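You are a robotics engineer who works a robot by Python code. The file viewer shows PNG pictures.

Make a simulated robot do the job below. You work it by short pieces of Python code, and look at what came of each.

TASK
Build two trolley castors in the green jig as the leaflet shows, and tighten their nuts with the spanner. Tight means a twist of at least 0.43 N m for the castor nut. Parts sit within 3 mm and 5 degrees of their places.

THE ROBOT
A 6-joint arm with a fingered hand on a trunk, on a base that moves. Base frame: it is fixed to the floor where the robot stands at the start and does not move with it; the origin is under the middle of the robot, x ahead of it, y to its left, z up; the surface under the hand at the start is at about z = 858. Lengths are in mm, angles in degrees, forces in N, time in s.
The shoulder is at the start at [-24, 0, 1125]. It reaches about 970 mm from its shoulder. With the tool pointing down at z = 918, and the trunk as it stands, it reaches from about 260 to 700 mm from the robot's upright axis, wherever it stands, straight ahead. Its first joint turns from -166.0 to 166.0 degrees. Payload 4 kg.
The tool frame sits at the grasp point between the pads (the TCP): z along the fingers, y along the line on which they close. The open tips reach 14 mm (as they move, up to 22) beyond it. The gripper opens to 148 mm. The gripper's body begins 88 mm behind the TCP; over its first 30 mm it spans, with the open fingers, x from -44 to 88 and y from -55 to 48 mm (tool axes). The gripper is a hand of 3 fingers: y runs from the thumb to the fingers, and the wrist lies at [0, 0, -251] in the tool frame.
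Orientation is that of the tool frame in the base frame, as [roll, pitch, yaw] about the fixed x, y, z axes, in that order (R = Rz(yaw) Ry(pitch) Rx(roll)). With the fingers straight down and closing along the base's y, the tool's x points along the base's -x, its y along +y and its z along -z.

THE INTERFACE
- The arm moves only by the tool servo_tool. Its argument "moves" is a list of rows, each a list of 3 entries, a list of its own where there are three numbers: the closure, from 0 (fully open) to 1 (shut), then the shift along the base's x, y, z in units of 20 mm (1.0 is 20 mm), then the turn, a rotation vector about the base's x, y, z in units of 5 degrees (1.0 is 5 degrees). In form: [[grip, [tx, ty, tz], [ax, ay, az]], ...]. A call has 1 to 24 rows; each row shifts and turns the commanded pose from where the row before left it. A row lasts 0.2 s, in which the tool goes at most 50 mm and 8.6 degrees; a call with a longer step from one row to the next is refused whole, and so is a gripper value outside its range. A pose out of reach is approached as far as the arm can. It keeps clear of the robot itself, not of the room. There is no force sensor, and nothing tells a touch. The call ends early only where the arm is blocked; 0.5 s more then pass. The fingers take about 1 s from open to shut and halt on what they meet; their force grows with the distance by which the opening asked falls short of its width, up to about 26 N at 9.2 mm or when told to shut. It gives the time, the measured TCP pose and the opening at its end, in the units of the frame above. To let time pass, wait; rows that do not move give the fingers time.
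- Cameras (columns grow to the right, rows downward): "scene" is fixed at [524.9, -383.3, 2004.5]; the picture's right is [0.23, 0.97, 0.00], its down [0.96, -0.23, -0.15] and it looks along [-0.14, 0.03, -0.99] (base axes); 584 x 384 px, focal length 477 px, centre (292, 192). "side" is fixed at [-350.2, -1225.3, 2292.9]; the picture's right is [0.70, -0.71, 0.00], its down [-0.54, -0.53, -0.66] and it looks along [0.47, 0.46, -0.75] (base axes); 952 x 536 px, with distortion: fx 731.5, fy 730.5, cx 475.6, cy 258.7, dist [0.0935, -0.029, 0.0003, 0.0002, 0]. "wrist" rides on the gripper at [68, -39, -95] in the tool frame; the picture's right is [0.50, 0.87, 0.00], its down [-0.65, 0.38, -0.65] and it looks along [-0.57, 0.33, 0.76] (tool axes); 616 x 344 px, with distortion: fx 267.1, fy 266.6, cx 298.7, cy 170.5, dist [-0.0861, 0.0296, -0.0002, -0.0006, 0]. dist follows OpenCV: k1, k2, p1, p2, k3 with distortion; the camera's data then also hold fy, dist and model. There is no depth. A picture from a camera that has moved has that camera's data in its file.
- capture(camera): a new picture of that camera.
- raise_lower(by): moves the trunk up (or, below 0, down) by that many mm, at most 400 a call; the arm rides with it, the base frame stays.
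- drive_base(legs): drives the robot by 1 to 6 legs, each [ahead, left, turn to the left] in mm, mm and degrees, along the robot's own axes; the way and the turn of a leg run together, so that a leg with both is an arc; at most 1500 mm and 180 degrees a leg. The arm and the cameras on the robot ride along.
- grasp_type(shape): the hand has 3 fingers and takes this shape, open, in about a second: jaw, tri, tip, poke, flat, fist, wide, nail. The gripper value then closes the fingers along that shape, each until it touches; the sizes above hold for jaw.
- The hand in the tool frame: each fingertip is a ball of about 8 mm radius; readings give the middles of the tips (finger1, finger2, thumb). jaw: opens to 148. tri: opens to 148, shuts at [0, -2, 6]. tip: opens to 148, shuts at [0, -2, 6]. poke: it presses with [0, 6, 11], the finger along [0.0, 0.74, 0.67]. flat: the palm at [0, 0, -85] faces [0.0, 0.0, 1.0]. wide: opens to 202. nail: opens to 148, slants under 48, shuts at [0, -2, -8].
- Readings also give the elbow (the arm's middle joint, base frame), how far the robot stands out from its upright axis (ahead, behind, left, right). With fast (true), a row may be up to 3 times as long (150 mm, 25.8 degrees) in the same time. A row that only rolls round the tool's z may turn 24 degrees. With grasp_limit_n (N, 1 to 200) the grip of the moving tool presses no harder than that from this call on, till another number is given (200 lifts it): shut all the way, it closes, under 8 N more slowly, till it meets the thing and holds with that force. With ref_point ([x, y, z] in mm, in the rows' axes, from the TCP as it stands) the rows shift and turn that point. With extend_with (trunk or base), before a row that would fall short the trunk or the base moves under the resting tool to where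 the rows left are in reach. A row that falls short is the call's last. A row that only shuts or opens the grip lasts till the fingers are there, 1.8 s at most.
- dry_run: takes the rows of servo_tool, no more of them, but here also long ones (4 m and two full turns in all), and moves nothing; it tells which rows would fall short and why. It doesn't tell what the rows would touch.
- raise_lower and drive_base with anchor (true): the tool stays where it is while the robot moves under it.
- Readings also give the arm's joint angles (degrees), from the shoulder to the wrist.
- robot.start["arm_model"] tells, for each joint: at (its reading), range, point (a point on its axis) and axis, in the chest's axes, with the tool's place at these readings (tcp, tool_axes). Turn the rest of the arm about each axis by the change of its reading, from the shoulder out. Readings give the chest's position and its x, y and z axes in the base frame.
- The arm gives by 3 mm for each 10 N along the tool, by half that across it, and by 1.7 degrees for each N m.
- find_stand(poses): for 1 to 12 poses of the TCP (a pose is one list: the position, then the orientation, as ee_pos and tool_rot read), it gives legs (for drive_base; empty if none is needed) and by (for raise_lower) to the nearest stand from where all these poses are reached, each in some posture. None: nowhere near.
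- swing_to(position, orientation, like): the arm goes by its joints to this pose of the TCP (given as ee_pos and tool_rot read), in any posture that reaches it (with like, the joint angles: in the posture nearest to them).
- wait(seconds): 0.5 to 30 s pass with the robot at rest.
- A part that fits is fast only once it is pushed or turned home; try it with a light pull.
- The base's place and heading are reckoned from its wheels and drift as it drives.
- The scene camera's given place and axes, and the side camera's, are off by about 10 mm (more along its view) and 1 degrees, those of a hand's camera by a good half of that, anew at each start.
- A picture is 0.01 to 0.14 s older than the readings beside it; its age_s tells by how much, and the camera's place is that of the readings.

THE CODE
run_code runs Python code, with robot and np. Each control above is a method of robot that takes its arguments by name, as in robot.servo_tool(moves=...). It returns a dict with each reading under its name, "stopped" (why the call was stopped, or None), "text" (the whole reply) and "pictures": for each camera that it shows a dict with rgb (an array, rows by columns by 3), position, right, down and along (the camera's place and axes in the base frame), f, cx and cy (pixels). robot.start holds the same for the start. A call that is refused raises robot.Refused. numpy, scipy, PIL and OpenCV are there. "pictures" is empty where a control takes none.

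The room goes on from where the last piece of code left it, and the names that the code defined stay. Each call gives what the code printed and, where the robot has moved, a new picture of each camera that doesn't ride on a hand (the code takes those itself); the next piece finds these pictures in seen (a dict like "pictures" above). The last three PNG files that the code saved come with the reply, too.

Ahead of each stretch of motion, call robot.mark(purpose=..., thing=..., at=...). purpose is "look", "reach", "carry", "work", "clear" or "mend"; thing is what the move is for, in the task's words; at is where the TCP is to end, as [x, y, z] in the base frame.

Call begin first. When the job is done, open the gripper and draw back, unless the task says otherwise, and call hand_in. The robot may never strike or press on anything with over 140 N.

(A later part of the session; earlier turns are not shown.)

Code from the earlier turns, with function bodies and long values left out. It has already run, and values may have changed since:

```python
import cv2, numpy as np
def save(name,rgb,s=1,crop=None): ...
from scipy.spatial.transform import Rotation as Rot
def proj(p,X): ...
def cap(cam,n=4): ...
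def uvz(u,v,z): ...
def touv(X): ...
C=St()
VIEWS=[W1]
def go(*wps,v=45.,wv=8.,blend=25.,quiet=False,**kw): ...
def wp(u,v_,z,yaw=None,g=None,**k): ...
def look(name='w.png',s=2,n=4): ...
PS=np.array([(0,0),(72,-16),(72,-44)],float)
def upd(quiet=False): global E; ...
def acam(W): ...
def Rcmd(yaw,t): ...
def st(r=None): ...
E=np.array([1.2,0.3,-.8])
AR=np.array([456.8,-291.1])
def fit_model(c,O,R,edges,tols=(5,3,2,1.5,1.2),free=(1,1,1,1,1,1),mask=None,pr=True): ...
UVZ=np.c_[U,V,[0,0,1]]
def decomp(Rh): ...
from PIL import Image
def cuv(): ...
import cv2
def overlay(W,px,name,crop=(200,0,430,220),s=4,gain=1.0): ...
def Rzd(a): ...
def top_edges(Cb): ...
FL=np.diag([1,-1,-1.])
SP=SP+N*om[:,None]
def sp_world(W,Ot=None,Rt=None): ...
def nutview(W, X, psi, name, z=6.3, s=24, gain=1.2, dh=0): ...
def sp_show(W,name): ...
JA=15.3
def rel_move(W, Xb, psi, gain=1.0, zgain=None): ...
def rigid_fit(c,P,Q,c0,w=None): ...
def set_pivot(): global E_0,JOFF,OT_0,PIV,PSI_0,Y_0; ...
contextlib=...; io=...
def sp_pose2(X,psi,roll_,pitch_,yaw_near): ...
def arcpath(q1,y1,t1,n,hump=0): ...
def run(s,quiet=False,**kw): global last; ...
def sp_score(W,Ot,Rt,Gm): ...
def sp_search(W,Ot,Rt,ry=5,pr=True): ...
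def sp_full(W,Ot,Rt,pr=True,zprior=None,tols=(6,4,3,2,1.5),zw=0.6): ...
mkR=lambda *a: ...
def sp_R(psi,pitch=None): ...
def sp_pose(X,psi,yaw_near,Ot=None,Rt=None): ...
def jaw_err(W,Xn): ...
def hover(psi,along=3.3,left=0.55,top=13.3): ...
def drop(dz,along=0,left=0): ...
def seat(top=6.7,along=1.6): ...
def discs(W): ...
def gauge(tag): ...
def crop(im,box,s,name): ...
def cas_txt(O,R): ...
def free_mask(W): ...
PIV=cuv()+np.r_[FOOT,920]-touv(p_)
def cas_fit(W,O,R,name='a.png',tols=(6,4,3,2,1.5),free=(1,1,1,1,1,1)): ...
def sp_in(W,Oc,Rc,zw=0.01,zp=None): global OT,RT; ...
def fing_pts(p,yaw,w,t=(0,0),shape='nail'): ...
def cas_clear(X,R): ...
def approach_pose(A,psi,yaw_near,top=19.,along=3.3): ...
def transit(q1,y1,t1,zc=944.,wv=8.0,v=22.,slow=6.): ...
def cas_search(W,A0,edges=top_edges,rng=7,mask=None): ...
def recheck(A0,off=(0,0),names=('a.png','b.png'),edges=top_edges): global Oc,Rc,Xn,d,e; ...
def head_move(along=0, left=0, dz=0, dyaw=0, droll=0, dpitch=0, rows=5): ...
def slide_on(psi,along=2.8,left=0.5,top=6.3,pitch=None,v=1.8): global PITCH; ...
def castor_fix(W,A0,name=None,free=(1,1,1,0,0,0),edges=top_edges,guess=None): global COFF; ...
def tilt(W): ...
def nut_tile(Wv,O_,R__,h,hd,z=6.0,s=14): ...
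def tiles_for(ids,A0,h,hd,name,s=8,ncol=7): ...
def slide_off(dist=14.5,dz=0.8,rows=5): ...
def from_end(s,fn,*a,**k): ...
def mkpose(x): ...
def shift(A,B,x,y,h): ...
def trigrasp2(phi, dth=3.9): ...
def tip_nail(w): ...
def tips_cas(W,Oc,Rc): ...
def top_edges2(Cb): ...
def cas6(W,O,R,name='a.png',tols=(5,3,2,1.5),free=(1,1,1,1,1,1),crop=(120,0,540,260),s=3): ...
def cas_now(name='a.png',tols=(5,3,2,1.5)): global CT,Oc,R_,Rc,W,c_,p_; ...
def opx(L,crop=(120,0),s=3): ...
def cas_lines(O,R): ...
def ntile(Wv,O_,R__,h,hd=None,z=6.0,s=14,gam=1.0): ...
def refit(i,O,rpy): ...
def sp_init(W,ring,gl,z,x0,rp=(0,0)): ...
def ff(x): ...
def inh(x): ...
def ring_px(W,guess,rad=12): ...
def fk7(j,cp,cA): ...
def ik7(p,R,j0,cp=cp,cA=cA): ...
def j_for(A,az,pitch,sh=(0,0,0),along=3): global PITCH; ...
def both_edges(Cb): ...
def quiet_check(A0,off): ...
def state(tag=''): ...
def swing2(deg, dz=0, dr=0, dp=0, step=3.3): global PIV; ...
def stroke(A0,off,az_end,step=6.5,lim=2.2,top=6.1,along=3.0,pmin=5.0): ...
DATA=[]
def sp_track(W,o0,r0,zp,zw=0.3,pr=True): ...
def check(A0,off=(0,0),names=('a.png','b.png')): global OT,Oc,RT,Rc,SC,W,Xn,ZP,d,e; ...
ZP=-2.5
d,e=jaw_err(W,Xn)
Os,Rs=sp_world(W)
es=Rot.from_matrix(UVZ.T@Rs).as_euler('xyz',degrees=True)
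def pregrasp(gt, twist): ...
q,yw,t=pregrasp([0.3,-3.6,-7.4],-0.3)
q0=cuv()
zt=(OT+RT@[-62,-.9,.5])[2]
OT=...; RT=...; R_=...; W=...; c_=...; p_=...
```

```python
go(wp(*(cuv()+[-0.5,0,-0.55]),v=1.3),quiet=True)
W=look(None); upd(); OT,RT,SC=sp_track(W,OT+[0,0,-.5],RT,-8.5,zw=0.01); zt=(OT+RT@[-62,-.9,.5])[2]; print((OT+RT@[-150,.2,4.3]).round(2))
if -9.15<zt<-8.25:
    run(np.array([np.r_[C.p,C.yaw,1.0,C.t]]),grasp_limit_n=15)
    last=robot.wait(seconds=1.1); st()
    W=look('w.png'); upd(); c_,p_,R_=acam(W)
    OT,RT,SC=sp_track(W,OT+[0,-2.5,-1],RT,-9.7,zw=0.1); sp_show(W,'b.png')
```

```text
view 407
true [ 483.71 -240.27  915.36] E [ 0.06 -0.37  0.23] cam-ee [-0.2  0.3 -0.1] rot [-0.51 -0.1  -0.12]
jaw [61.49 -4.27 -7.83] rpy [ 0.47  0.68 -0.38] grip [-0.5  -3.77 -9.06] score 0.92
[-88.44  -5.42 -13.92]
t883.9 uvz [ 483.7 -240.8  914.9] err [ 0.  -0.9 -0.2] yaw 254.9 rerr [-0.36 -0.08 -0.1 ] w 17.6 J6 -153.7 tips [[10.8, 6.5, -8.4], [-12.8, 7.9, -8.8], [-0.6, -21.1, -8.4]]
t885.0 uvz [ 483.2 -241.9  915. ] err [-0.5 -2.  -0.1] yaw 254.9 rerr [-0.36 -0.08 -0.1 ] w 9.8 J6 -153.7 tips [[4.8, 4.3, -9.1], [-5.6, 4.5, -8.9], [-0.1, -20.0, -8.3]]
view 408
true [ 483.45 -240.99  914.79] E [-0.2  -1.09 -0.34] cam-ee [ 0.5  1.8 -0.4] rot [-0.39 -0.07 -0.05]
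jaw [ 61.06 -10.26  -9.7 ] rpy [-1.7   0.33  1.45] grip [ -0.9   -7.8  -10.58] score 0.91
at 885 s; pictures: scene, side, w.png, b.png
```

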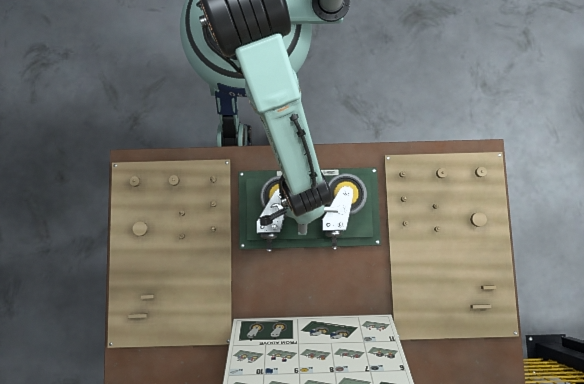

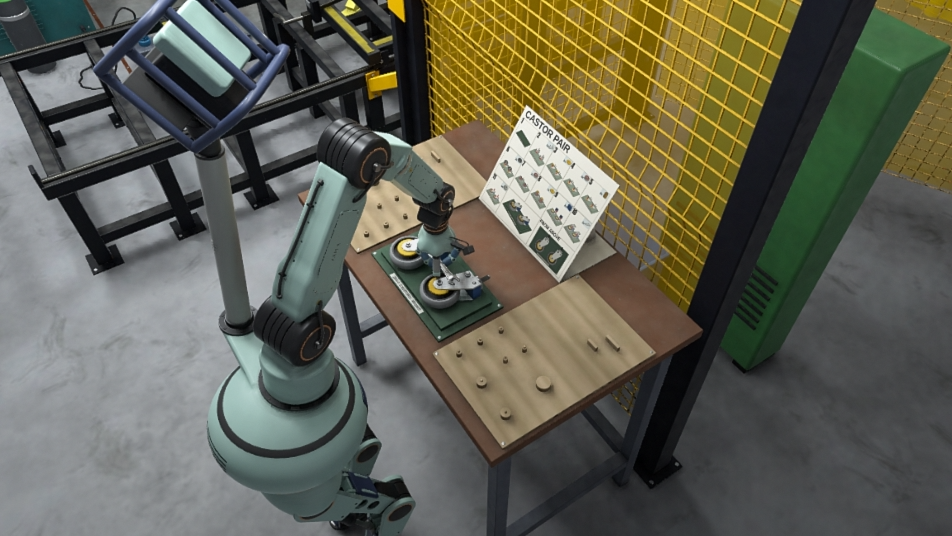

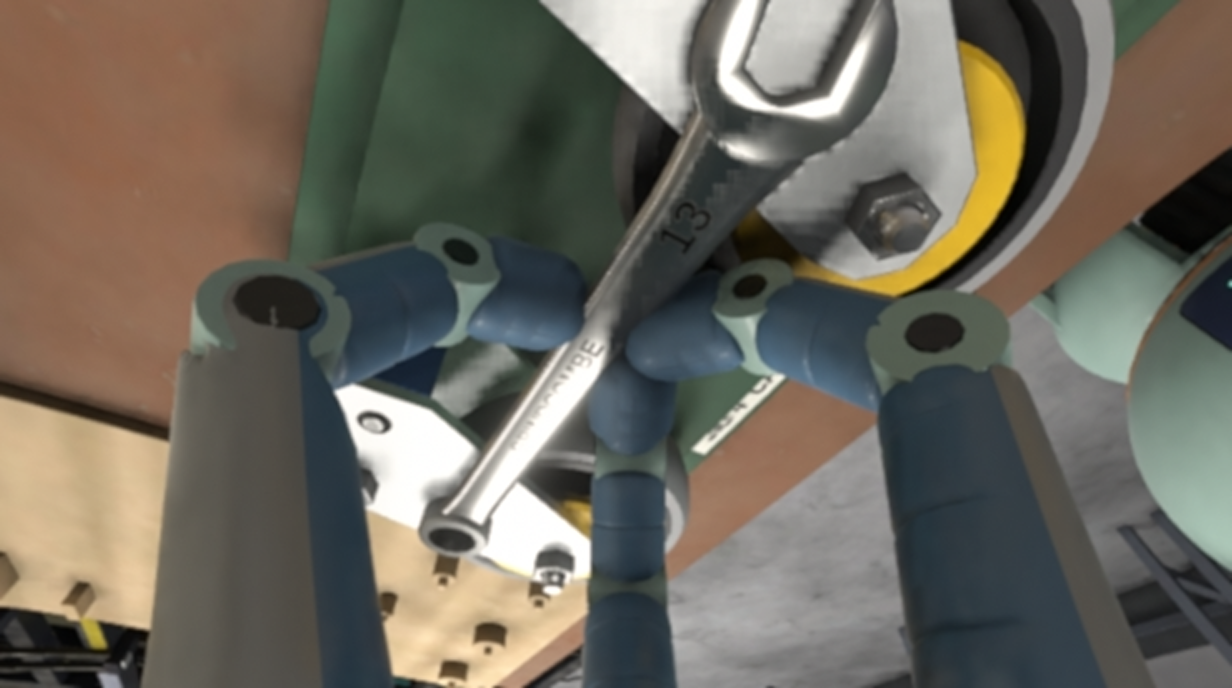

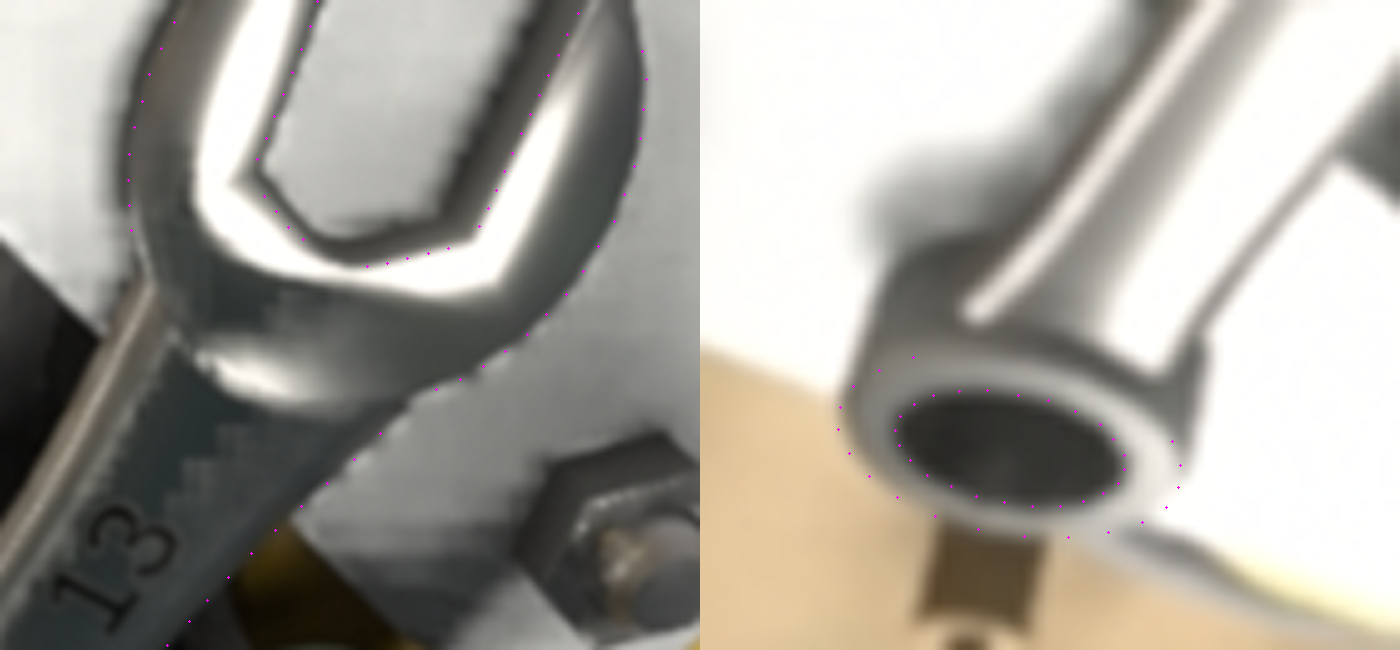

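```python
ims=[]
for i in (392,395,399,401):
    Wv=VIEWS[i]; c0,p0,R0_=acam(Wv); buf=io.StringIO()
    with contextlib.redirect_stdout(buf):
        O2,R2,px=fit_model(c0,uvz(*(np.r_[AR,920.2]+[.7,.7,0])),UVZ@Rzd(0.3),top_edges2,(3,2,1.5),(1,1,1,0,0,1),mask=lambda px:np.asarray(px)[...,1]<118)
    print(i,(touv(O2)-np.r_[AR,920.2]).round(1),Rot.from_matrix(UVZ.T@R2).as_euler('xyz',degrees=True).round(1),buf.getvalue().strip())
    ims.append([ntile(Wv,O2,R2,PS[1],s=13,gam=0.8,z=6.3),ntile(Wv,O2,R2,PS[1],hd=30,s=13,gam=0.8,z=6.3)])
Image.fromarray(np.vstack([np.hstack([m[k] for m in ims]) for k in (0,1)])).save('b.png')
```

```text
392 [0.6 0.8 0.1] [ 0.   0.  -0.2] res 0.14 70 / 231
395 [ 0.9  0.8 -0.5] [ 0.   0.  -0.2] res 0.28 79 / 235
399 [ 1.3  1.5 -0.1] [ 0.   0.  -0.5] res 0.16 79 / 234
401 [ 2.   1.2 -0.3] [ 0.   0.  -0.4] res 0.18 61 / 228
at 885 s; pictures: b.png
```

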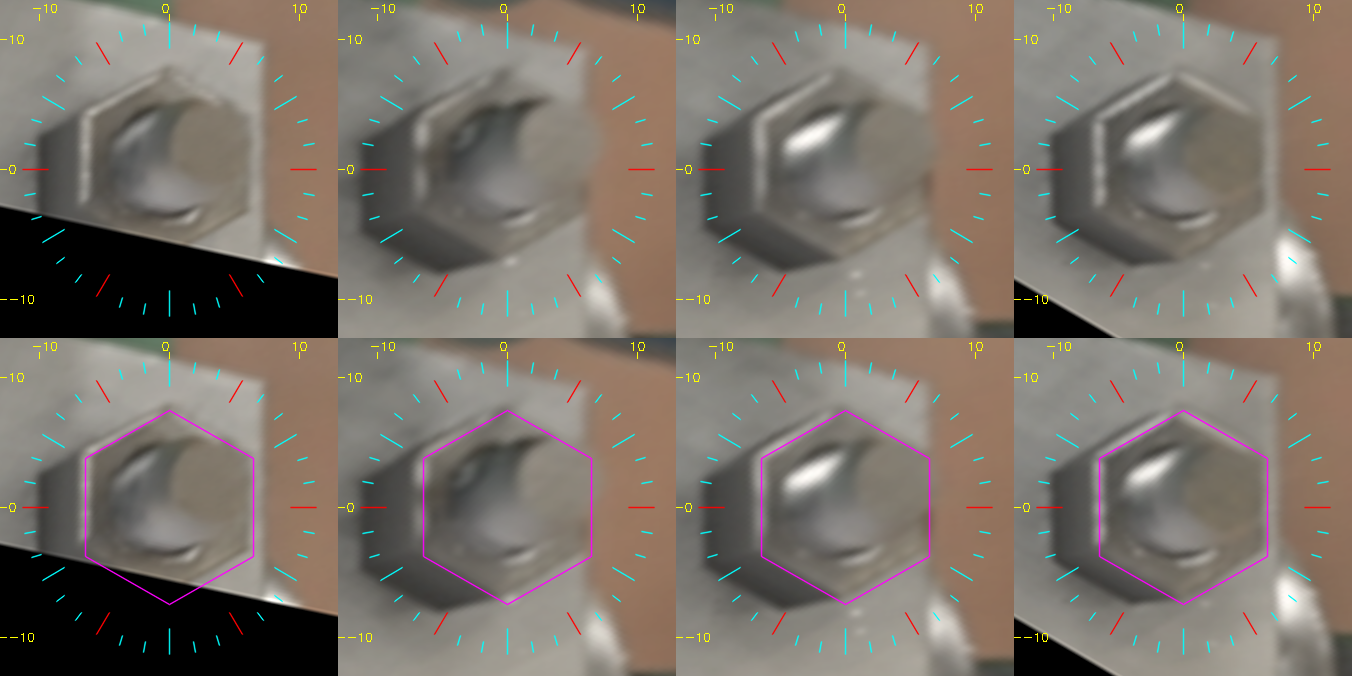

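```python
ZP=-10.4; PITCH=5.5; c_,p_,R_=acam(W)
Xn=uvz(529.6,-306.3,920.0)
Xb=Xn+UVZ@Rzd(255.2+JA)@np.array([-18.5,-0.5,8.0])
q,y,t=rel_move(W,Xb,255.2); print(q,y,t)
robot.mark(purpose="carry",thing="spanner",at=list(uvz(*q)))
q0=cuv()
go(wp(q0[0],q0[1],q0[2]+6,v=3,b=0),wp(q0[0]+2,q0[1]+2,q0[2]+19,t=t*0.6,v=6,b=7),wp(q[0],q[1],q0[2]+21,y,t=t,v=14,b=7),wp(*q,y,t=t,v=4.5),wv=4)
OT,RT=inh(np.r_[OT+[0,0,-2.5],Rot.from_matrix(FL@RT).as_euler('xyz',degrees=True)+[0,-2.3,0]])
check(AR,(72,-16),names=('a.png',None))
```

```text
[ 536.64968181 -224.65195937  923.95511488] 241.9687516574653 [ 5.1331894 -1.4357087]
t887.3 uvz [ 535.6 -225.1  925.3] err [-1.1 -0.4  1.3] yaw 242.0 rerr [-0.03  0.36  0.17] w 9.6 J6 -151.4 tips [[4.8, 4.3, -9.1], [-5.6, 4.5, -8.9], [-0.1, -20.0, -8.3]]
view 409
true [ 536.5  -224.9   924.45] E [-0.15 -0.25  0.5 ] cam-ee [ 1.9  0.3 -1.7] rot [-0.19  0.19  0.13]
jaw [ 61.01 -10.16 -10.04] rpy [-3.   -0.13  1.36] grip [ -0.95  -7.81 -10.45] score 0.78
res 0.36 133 / 431 castor off [ 1.41  0.98 -0.66]
nut from jaw centre: along 18.92, left 0.96; jaw top over plate 9.46; roll -1.6 pitch 5.6 psi 255.25
at 887 s; pictures: scene, side, a.png
```

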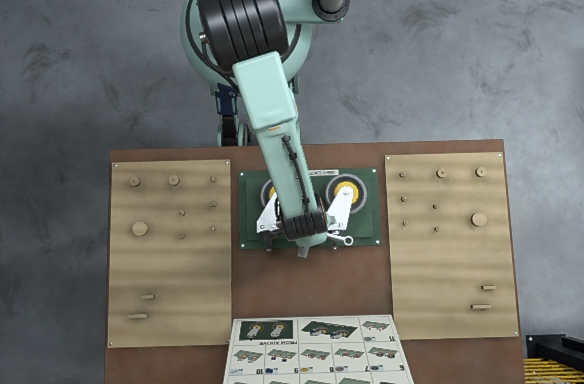

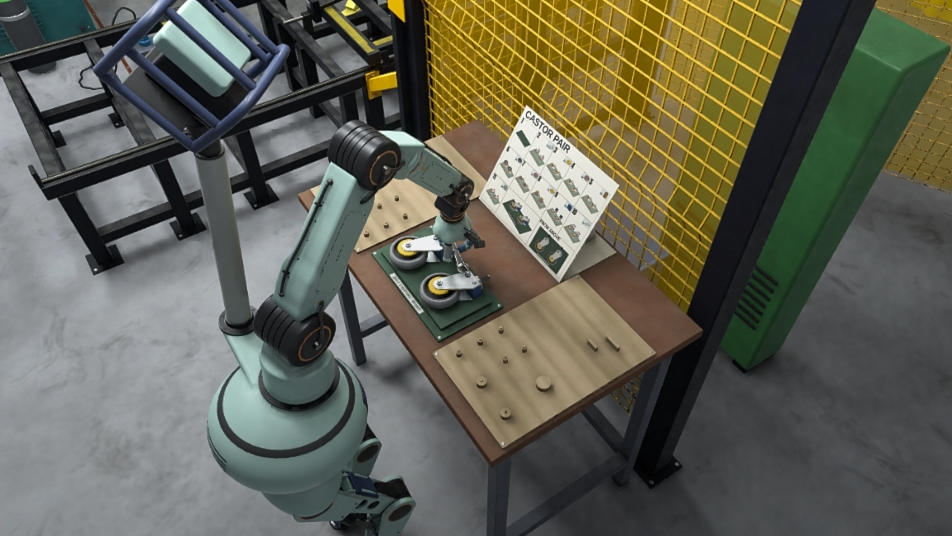

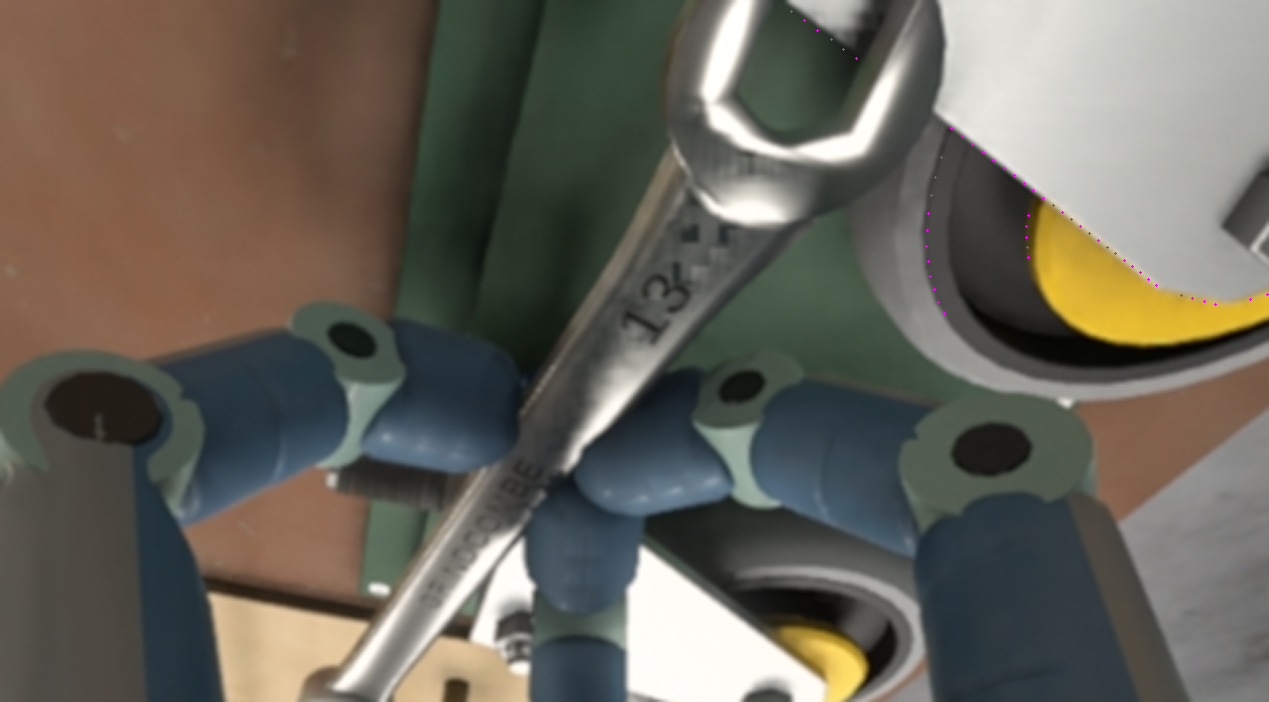

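```python
robot.mark(purpose="work",thing="right castor's block nut",at=list(C.p+UVZ@(Rzd(270)@[16,0,-3])))
slide_on(255.2,along=2.3,left=0.6,top=6.3,v=2.2)
check(AR,(72,-16))
```

```text
first [ 0.77 -3.74 -2.92] -0.14 [ 0.01 -1.65]
t889.5 uvz [ 535.7 -240.2  920.8] err [-1.8  1.1 -0.2] yaw 241.8 rerr [ 0.03  0.11 -0.19] w 9.6 J6 -152.8 tips [[4.8, 4.3, -9.1], [-5.6, 4.5, -8.9], [-0.1, -20.0, -8.3]]
view 410
true [ 537.32 -240.08  921.18] E [-0.21  1.21  0.15] cam-ee [3.1 0.3 0.8] rot [-0.22  0.24 -0.22]
jaw [ 60.95 -10.5  -10.11] rpy [-3.17 -0.22  1.67] grip [ -1.    -7.82 -10.42] score 0.90
res 0.29 157 / 424 castor off [ 1.37  1.22 -0.2 ]
nut from jaw centre: along 3.53, left 0.65; jaw top over plate 5.61; roll -0.2 pitch 5.5 psi 255.15
at 890 s; pictures: scene, side, a.png, b.png
```

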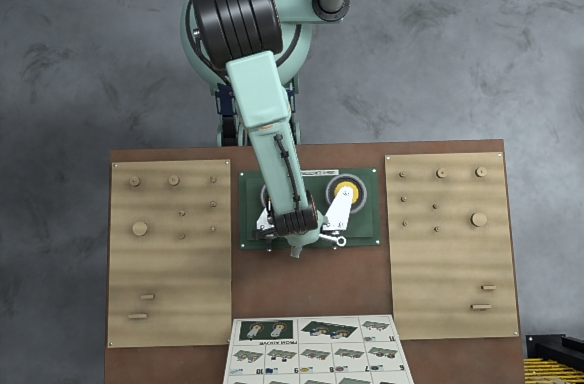

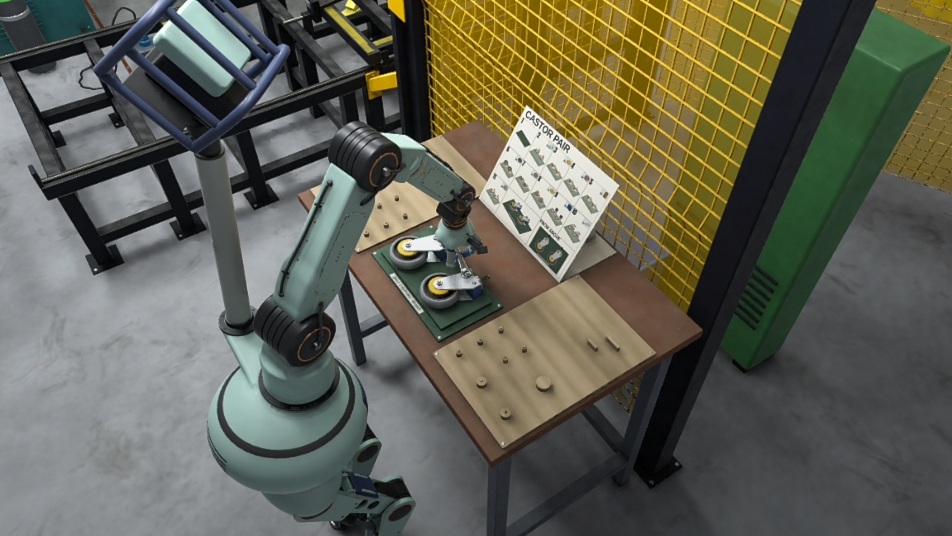

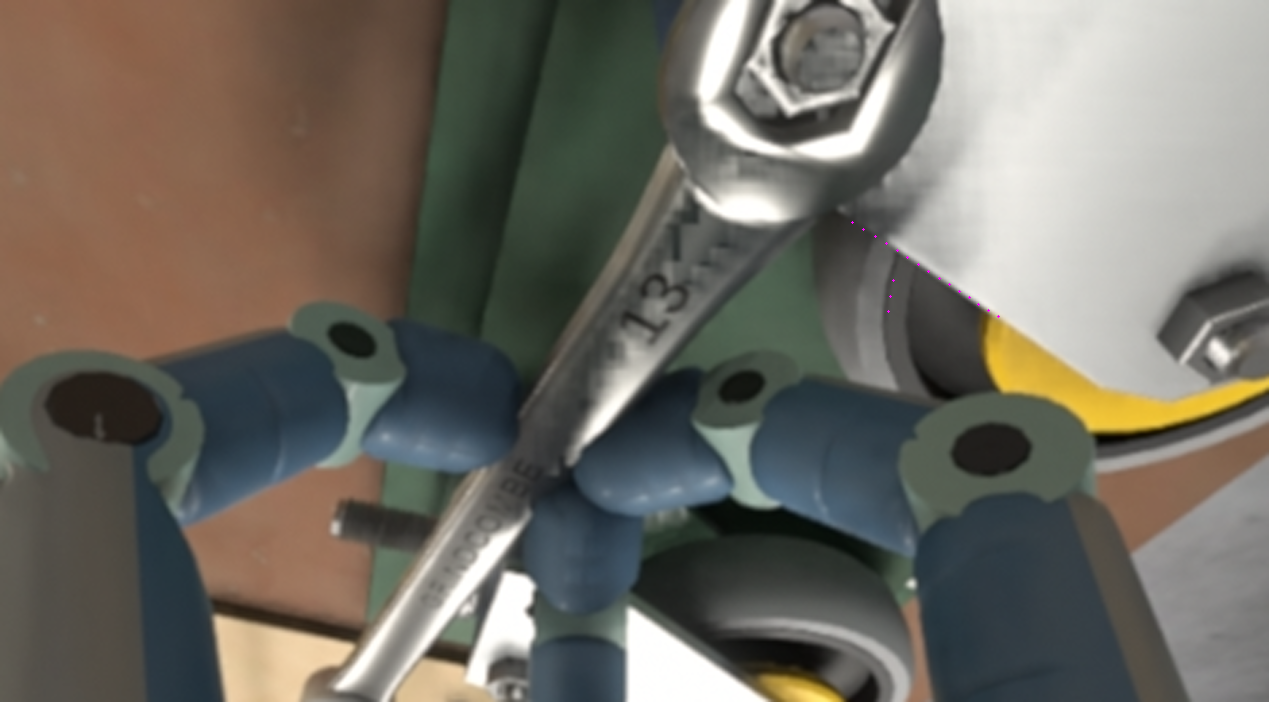

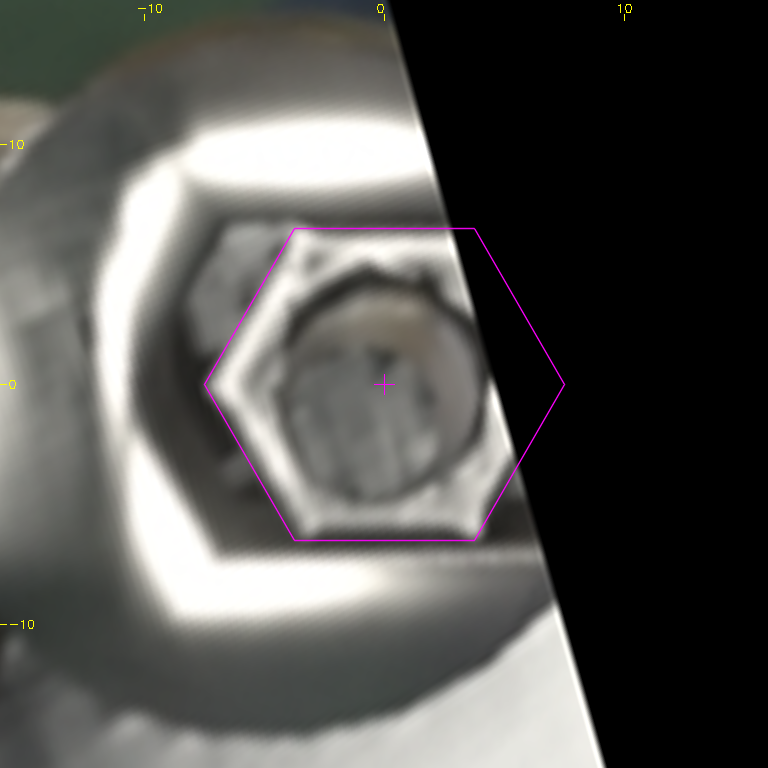

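```python
def stroke(A0,off,az_end,step=6.5,lim=2.0,top=5.8,along=3.0,pmin=3.0):
    row=DATA[-1]
    while row['az']-az_end>1.2:
        n=np.ceil((row['az']-az_end)/step-0.05); a=(row['az']-az_end)/n
        dh=np.clip(top-row['top'],-0.8,0.4)*0.6; dp=np.clip(pmin-row['pitch'],0,0.8)
        dr=-np.clip((row['along']-along)*0.5,-0.6,0.7)
        swing2(a,dz=dh+dp*1.08,dr=dr,dp=dp)
        quiet_check(A0,off); row=state('%.2f'%SC)
        if row['slip']>lim or row['lag']>2.0 or abs(row['left']-0.6)>1.8 or row['top']>8.3 or abs(row['roll'])>10 or row['along']>5.5 or SC<0.6 or row['gz']>-8: print('halt'); break
    recheck(A0,off,edges=both_edges if A0 is AR else top_edges); print(discs(W).round(2))
DATA=[]; set_pivot(); state('Rl'); print(discs(W).round(2))
robot.mark(purpose="work",thing="right castor's block nut",at=list(uvz(*(PIV+Rzd(-62)@(cuv()-PIV)))))
stroke(AR,(72,-16),13.0,step=7)
```

```text
Rl az 75.2 cmd 0.0 slip 0.0 give 0.0 lag -0.0 along 3.5 left 0.6 top 5.6 roll -0.2 pitch 5.5 hp -0.2 tw 1.7 gx -1.0 gy -7.8 gz -10.4 view 410.0 off [ 1.4  1.2 -0.2] J6 -152.8
[372.82 144.55 231.1  126.08 466.52 166.41 139.78 151.31]
0.82 az 68.2 cmd 6.9 slip -0.0 give 0.5 lag -0.6 along 3.5 left 0.1 top 6.4 roll 0.3 pitch 5.3 hp -0.3 tw 1.5 gx -1.0 gy -7.8 gz -10.4 view 411.0 off [ 0.2  0.7 -0.9] J6 -145.3
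0.84 az 61.5 cmd 13.8 slip 0.1 give 0.1 lag -0.4 along 3.6 left 0.1 top 6.3 roll 0.3 pitch 5.8 hp 0.1 tw 1.3 gx -1.1 gy -7.8 gz -10.4 view 412.0 off [0.7 0.9 0.5] J6 -138.4
0.91 az 54.2 cmd 20.7 slip -0.2 give -0.4 lag -0.5 along 3.5 left 0.3 top 6.1 roll 0.5 pitch 5.2 hp -0.6 tw 1.1 gx -1.4 gy -7.9 gz -10.6 view 413.0 off [ 1.1  0.8 -0.5] J6 -130.5
0.87 az 46.7 cmd 27.6 slip -0.8 give -0.7 lag -1.2 along 3.7 left 0.4 top 5.7 roll 0.2 pitch 4.8 hp -1.0 tw 0.3 gx -1.7 gy -7.7 gz -10.4 view 414.0 off [0.5 0.8 0.2] J6 -123.2
0.86 az 41.1 cmd 34.3 slip 0.3 give 0.0 lag -0.4 along 3.8 left 0.0 top 5.7 roll -2.6 pitch 5.2 hp -1.2 tw 1.6 gx -1.6 gy -7.7 gz -10.6 view 415.0 off [ 0.8  1.2 -0.1] J6 -115.4
0.91 az 34.1 cmd 41.4 slip 0.3 give 1.6 lag -0.2 along 3.2 left 0.2 top 7.0 roll 0.3 pitch 4.3 hp -1.5 tw 1.7 gx -1.6 gy -7.7 gz -10.6 view 416.0 off [ 0.5  2.9 -1.1] J6 -108.5
0.90 az 26.6 cmd 48.4 slip -0.2 give -2.0 lag 0.1 along 3.0 left 1.1 top 5.9 roll 0.1 pitch 4.0 hp -1.9 tw 1.2 gx -1.7 gy -7.6 gz -10.4 view 417.0 off [ 2.6 -0.5 -0.2] J6 -100.9
0.93 az 21.6 cmd 55.2 slip 1.7 give 1.2 lag 3.9 along 2.7 left 2.9 top 4.2 roll -0.1 pitch 4.0 hp -1.7 tw 2.9 gx -1.6 gy -7.7 gz -10.8 view 418.0 off [ 3.  -1.   2.6] J6 -93.3
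halt
res 0.16 20 / 421 castor off [ 3.77 -2.51  5.24]
nut from jaw centre: along 2.93, left 4.62; jaw top over plate 1.58; roll -0.1 pitch 4.0 psi 201.61
[372.7  145.53 231.36 125.64 465.49 167.08 140.58 151.43]
at 897 s; pictures: scene, side, a.png, b.png
```

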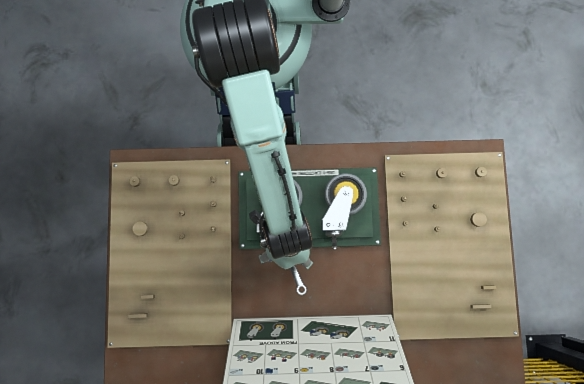

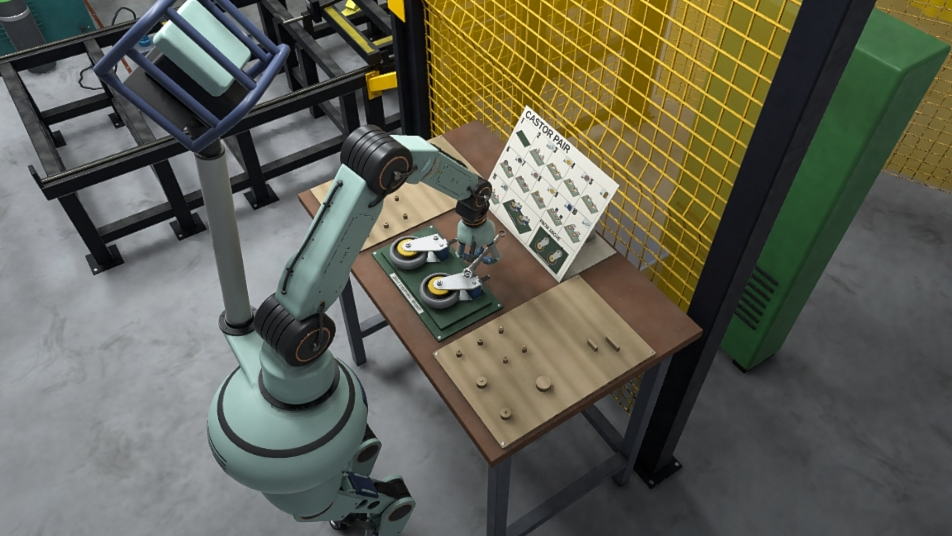

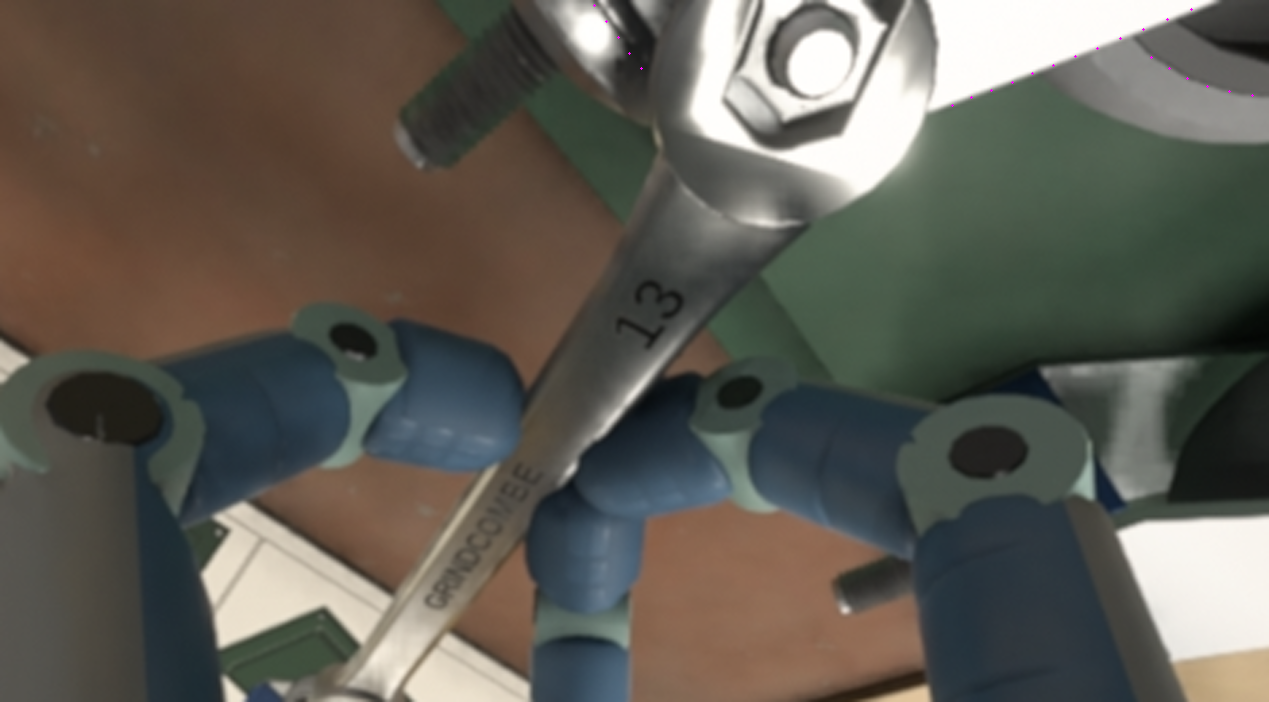

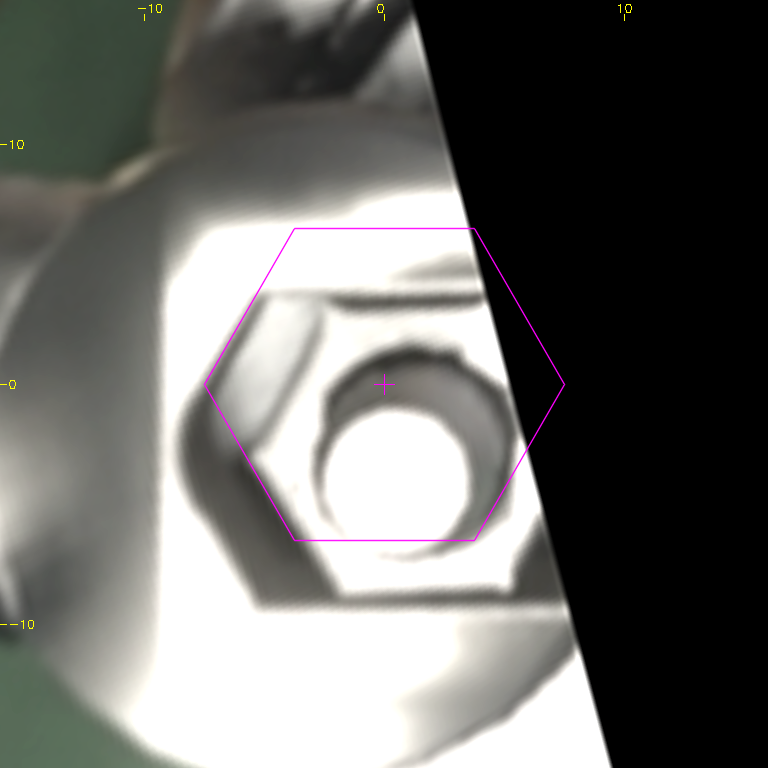

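```python
def eng_check():
    # engaged: the nut's place follows from the jaws
    global W,OT,RT,Xn,d,e,ZP,SC
    buf=io.StringIO()
    with contextlib.redirect_stdout(buf):
        W=look(None); upd(); OT,RT,SC=sp_track(W,OT,RT,ZP); ZP=0.5*ZP+0.5*(OT+RT@[-62,-.9,.5])[2]
        d,e=jaw_err(W,XN0); O,R=sp_world(W); Xn=O+UVZ@Rzd(e[2]+JA)@np.array([3.4,0.5,d[2]])
    return d
def state2(tag=''):
    c_,p_,R_=acam(W); r=cuv()-PIV; L=np.hypot(*r[:2]); tan=np.array([r[1],-r[0],0])/L
    Ev=touv(p_-Xn)-r; ee=Rot.from_matrix(FL@RT).as_euler('xyz',degrees=True); g1=OT+RT@[-62,-0.9,0.5]; D=discs(W)
    cmd=Y_0-C.yaw; span=(PSI_0-e[2]+180)%360-180
    row=dict(az=(e[2]+360)%360-180,cmd=cmd,slip=cmd-span,give=-(E-E_0)@tan,lag=-Ev@tan,f1=D[0]-D_0[0],th=D[2]-D_0[2],along=d[0],left=d[1],top=-d[2],roll=e[0],pitch=e[1],hp=ee[1],tw=ee[2],gx=g1[0],gy=g1[1],gz=g1[2],sc=SC*10)
    DATA.append(row); print(tag,len(VIEWS)-1,' '.join('%s %.1f'%(k,v) for k,v in row.items()),'w',last['width']); return row
def stroke2(az_end,step=4.5,lim=3.2,top=5.8):
    row=DATA[-1]
    while row['az']-az_end>1.2:
        n=np.ceil((row['az']-az_end)/step-0.05); a=(row['az']-az_end)/n
        swing2(a,dz=np.clip(top-row['top'],-0.5,0.2)*0.5); eng_check(); row=state2()
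        if row['slip']>lim or row['f1']>2.0 or row['top']>8.5 or abs(row['roll'])>10 or SC<0.6 or row['gz']>-8 or abs(row['along']-3.3)>3.5: print('halt'); break
    nutview(W,Xn,e[2],'b.png',gain=0.95); save('w.png',W['rgb'],2)
XN0=uvz(529.7,-306.0,920.0); D_0=discs(VIEWS[410]); eng_check(); state2()
robot.mark(purpose="work",thing="right castor's block nut",at=list(uvz(*(PIV+Rzd(-30)@(cuv()-PIV)))))
stroke2(-8.)
```

```text
419 az 21.6 cmd 55.2 slip 1.7 give 1.2 lag 1.7 f1 -0.1 th 0.3 along 3.2 left 0.2 top 7.1 roll -0.1 pitch 4.0 hp -1.7 tw 2.9 gx -1.6 gy -7.7 gz -10.8 sc 9.3 w 9.0
 420 az 17.1 cmd 59.4 slip 1.4 give 0.5 lag 1.4 f1 -0.0 th 0.3 along 2.6 left -0.1 top 6.7 roll -0.1 pitch 3.7 hp -2.1 tw 2.8 gx -1.5 gy -7.7 gz -10.8 sc 9.2 w 9.0
 421 az 12.4 cmd 63.6 slip 0.9 give -1.0 lag 0.8 f1 0.0 th 0.4 along 2.4 left -1.0 top 6.5 roll 0.2 pitch 3.5 hp -2.3 tw 2.2 gx -1.4 gy -7.7 gz -10.9 sc 9.3 w 8.9
 422 az 9.2 cmd 67.7 slip 1.8 give 0.2 lag 1.6 f1 -0.0 th 0.5 along 2.7 left -0.6 top 6.8 roll -0.2 pitch 3.5 hp -2.3 tw 3.2 gx -1.3 gy -7.6 gz -10.9 sc 9.1 w 8.9
 423 az 5.2 cmd 72.0 slip 2.0 give 0.3 lag 1.9 f1 0.1 th 0.5 along 2.7 left -0.8 top 6.9 roll -0.7 pitch 3.2 hp -2.4 tw 3.1 gx -1.5 gy -7.6 gz -11.0 sc 8.8 w 8.9
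 424 az 1.0 cmd 76.4 slip 2.3 give 1.4 lag 2.2 f1 0.2 th 0.7 along 2.2 left 0.2 top 7.4 roll -0.1 pitch 3.1 hp -2.5 tw 3.6 gx -1.5 gy -7.5 gz -10.8 sc 8.8 w 8.9
 425 az -3.0 cmd 80.9 slip 2.8 give 1.0 lag 2.6 f1 0.3 th 0.9 along 2.9 left -0.7 top 7.4 roll -0.2 pitch 2.2 hp -3.3 tw 3.8 gx -1.2 gy -7.5 gz -11.0 sc 8.8 w 8.8
 426 az -4.9 cmd 83.4 slip 3.4 give 1.7 lag 3.3 f1 0.2 th 0.8 along 3.0 left -0.7 top 7.4 roll -0.1 pitch 1.7 hp -3.7 tw 4.9 gx -1.1 gy -7.5 gz -11.1 sc 8.9 w 8.8
halt
at 903 s; pictures: scene, side, b.png, w.png
```

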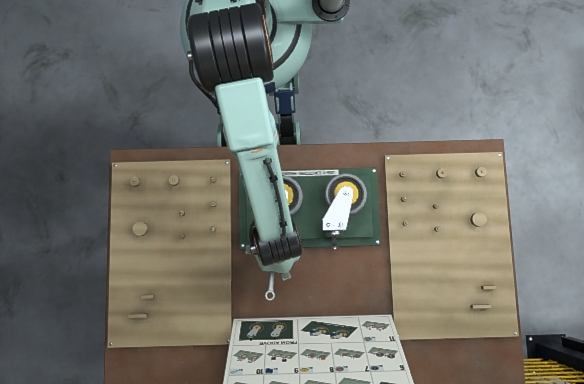

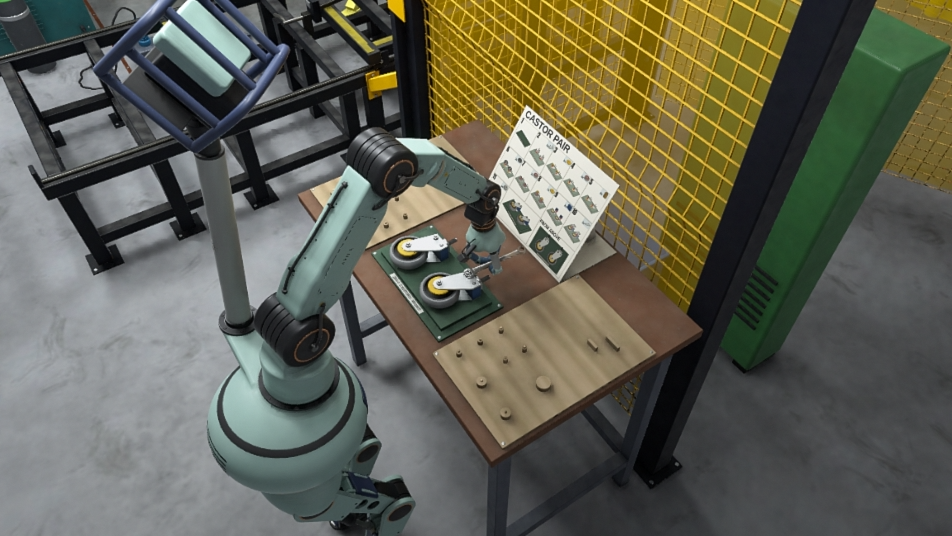

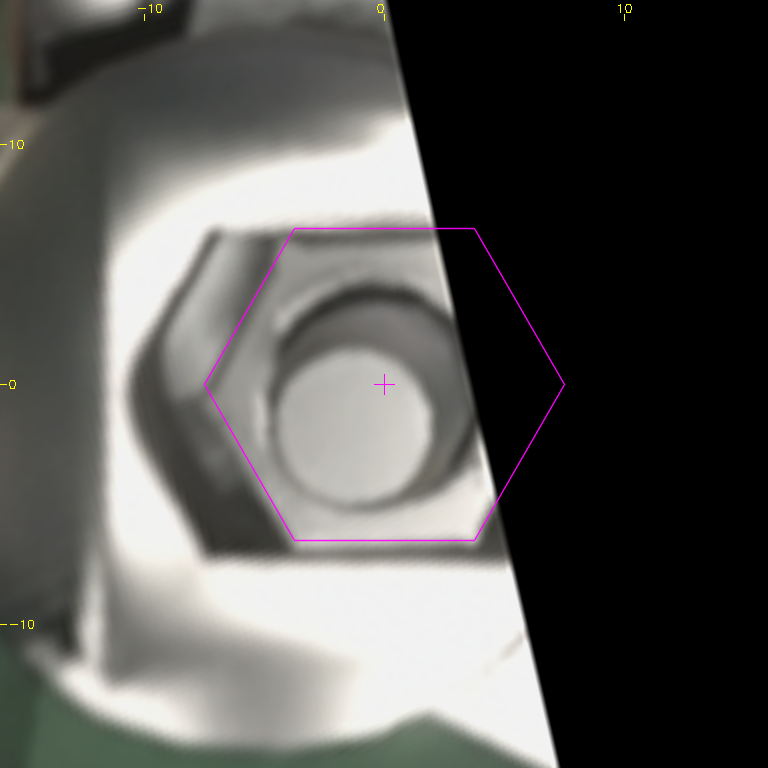

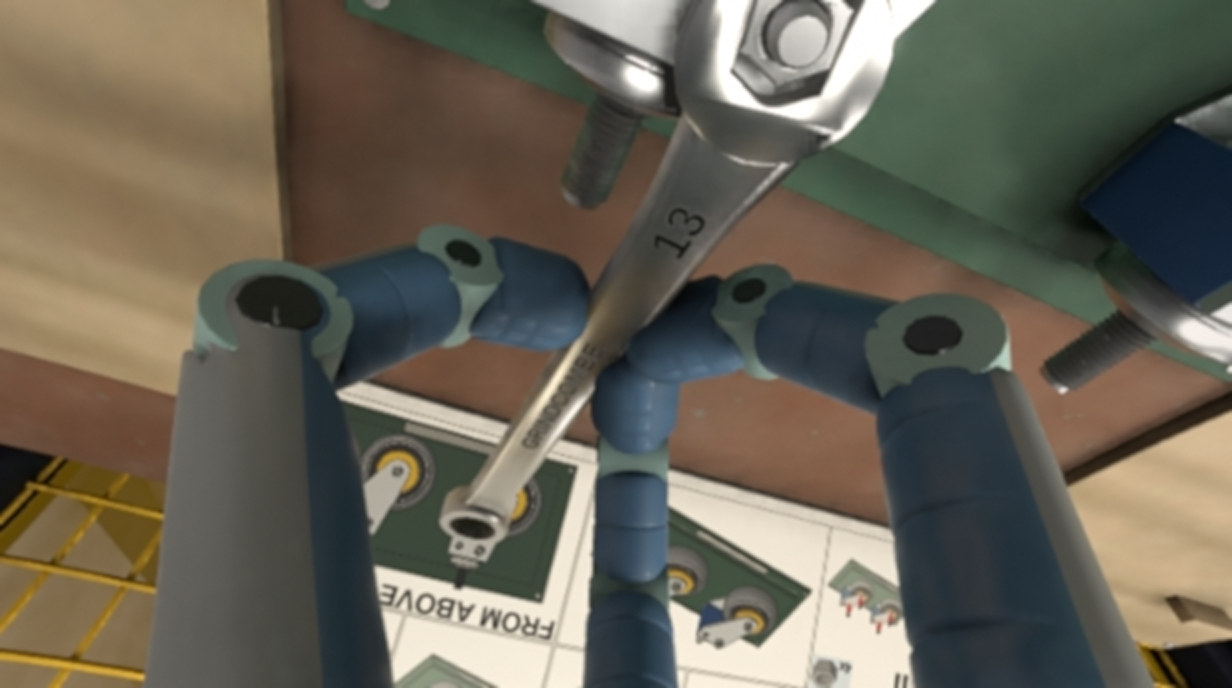

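```python
S_ref=cap('side',4)
robot.mark(purpose="work",thing="right castor's block nut",at=list(uvz(*(PIV+Rzd(-12)@(cuv()-PIV)))))
for k in range(4):
    swing2(3.0,dz=-0.45,step=1.5); eng_check(); row=state2()
    if row['slip']>5.8 or row['f1']>2.3 or row['top']>8.5 or abs(row['roll'])>8 or SC<0.6 or row['gz']>-8 or abs(row['along']-3.0)>2.5 or row['left']<-2.6: print('halt'); break
nutview(W,Xn,e[2],'b.png',gain=0.95); save('w.png',W['rgb'],2)
S_now=cap('side',4)
Image.fromarray(cv2.resize(np.hstack([S_ref['rgb'][250:325,405:505],S_now['rgb'][250:325,405:505]]),None,fx=7,fy=7,interpolation=cv2.INTER_CUBIC)).save('a.png')
```

```text
427 az -7.9 cmd 86.4 slip 3.3 give 2.2 lag 3.2 f1 0.3 th 0.9 along 3.7 left -0.2 top 7.1 roll -0.2 pitch 2.5 hp -3.2 tw 4.7 gx -1.4 gy -7.3 gz -10.8 sc 8.9 w 8.8
 428 az -10.0 cmd 89.4 slip 4.2 give 2.8 lag 4.2 f1 0.2 th 0.8 along 3.2 left -0.4 top 6.7 roll -0.2 pitch 1.9 hp -3.7 tw 5.7 gx -1.0 gy -7.4 gz -11.1 sc 8.9 w 8.8
 429 az -13.0 cmd 92.4 slip 4.3 give 1.9 lag 4.2 f1 0.5 th 1.0 along 2.6 left -1.3 top 7.5 roll 0.1 pitch 1.4 hp -4.2 tw 5.7 gx -1.1 gy -7.3 gz -11.2 sc 8.8 w 8.8
 430 az -16.5 cmd 95.4 slip 3.8 give 1.1 lag 3.6 f1 0.3 th 1.0 along 3.5 left -1.6 top 7.5 roll 0.1 pitch 1.1 hp -4.2 tw 5.3 gx -0.9 gy -7.3 gz -11.2 sc 8.5 w 8.8
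at 906 s; pictures: scene, side, b.png, w.png, a.png
```

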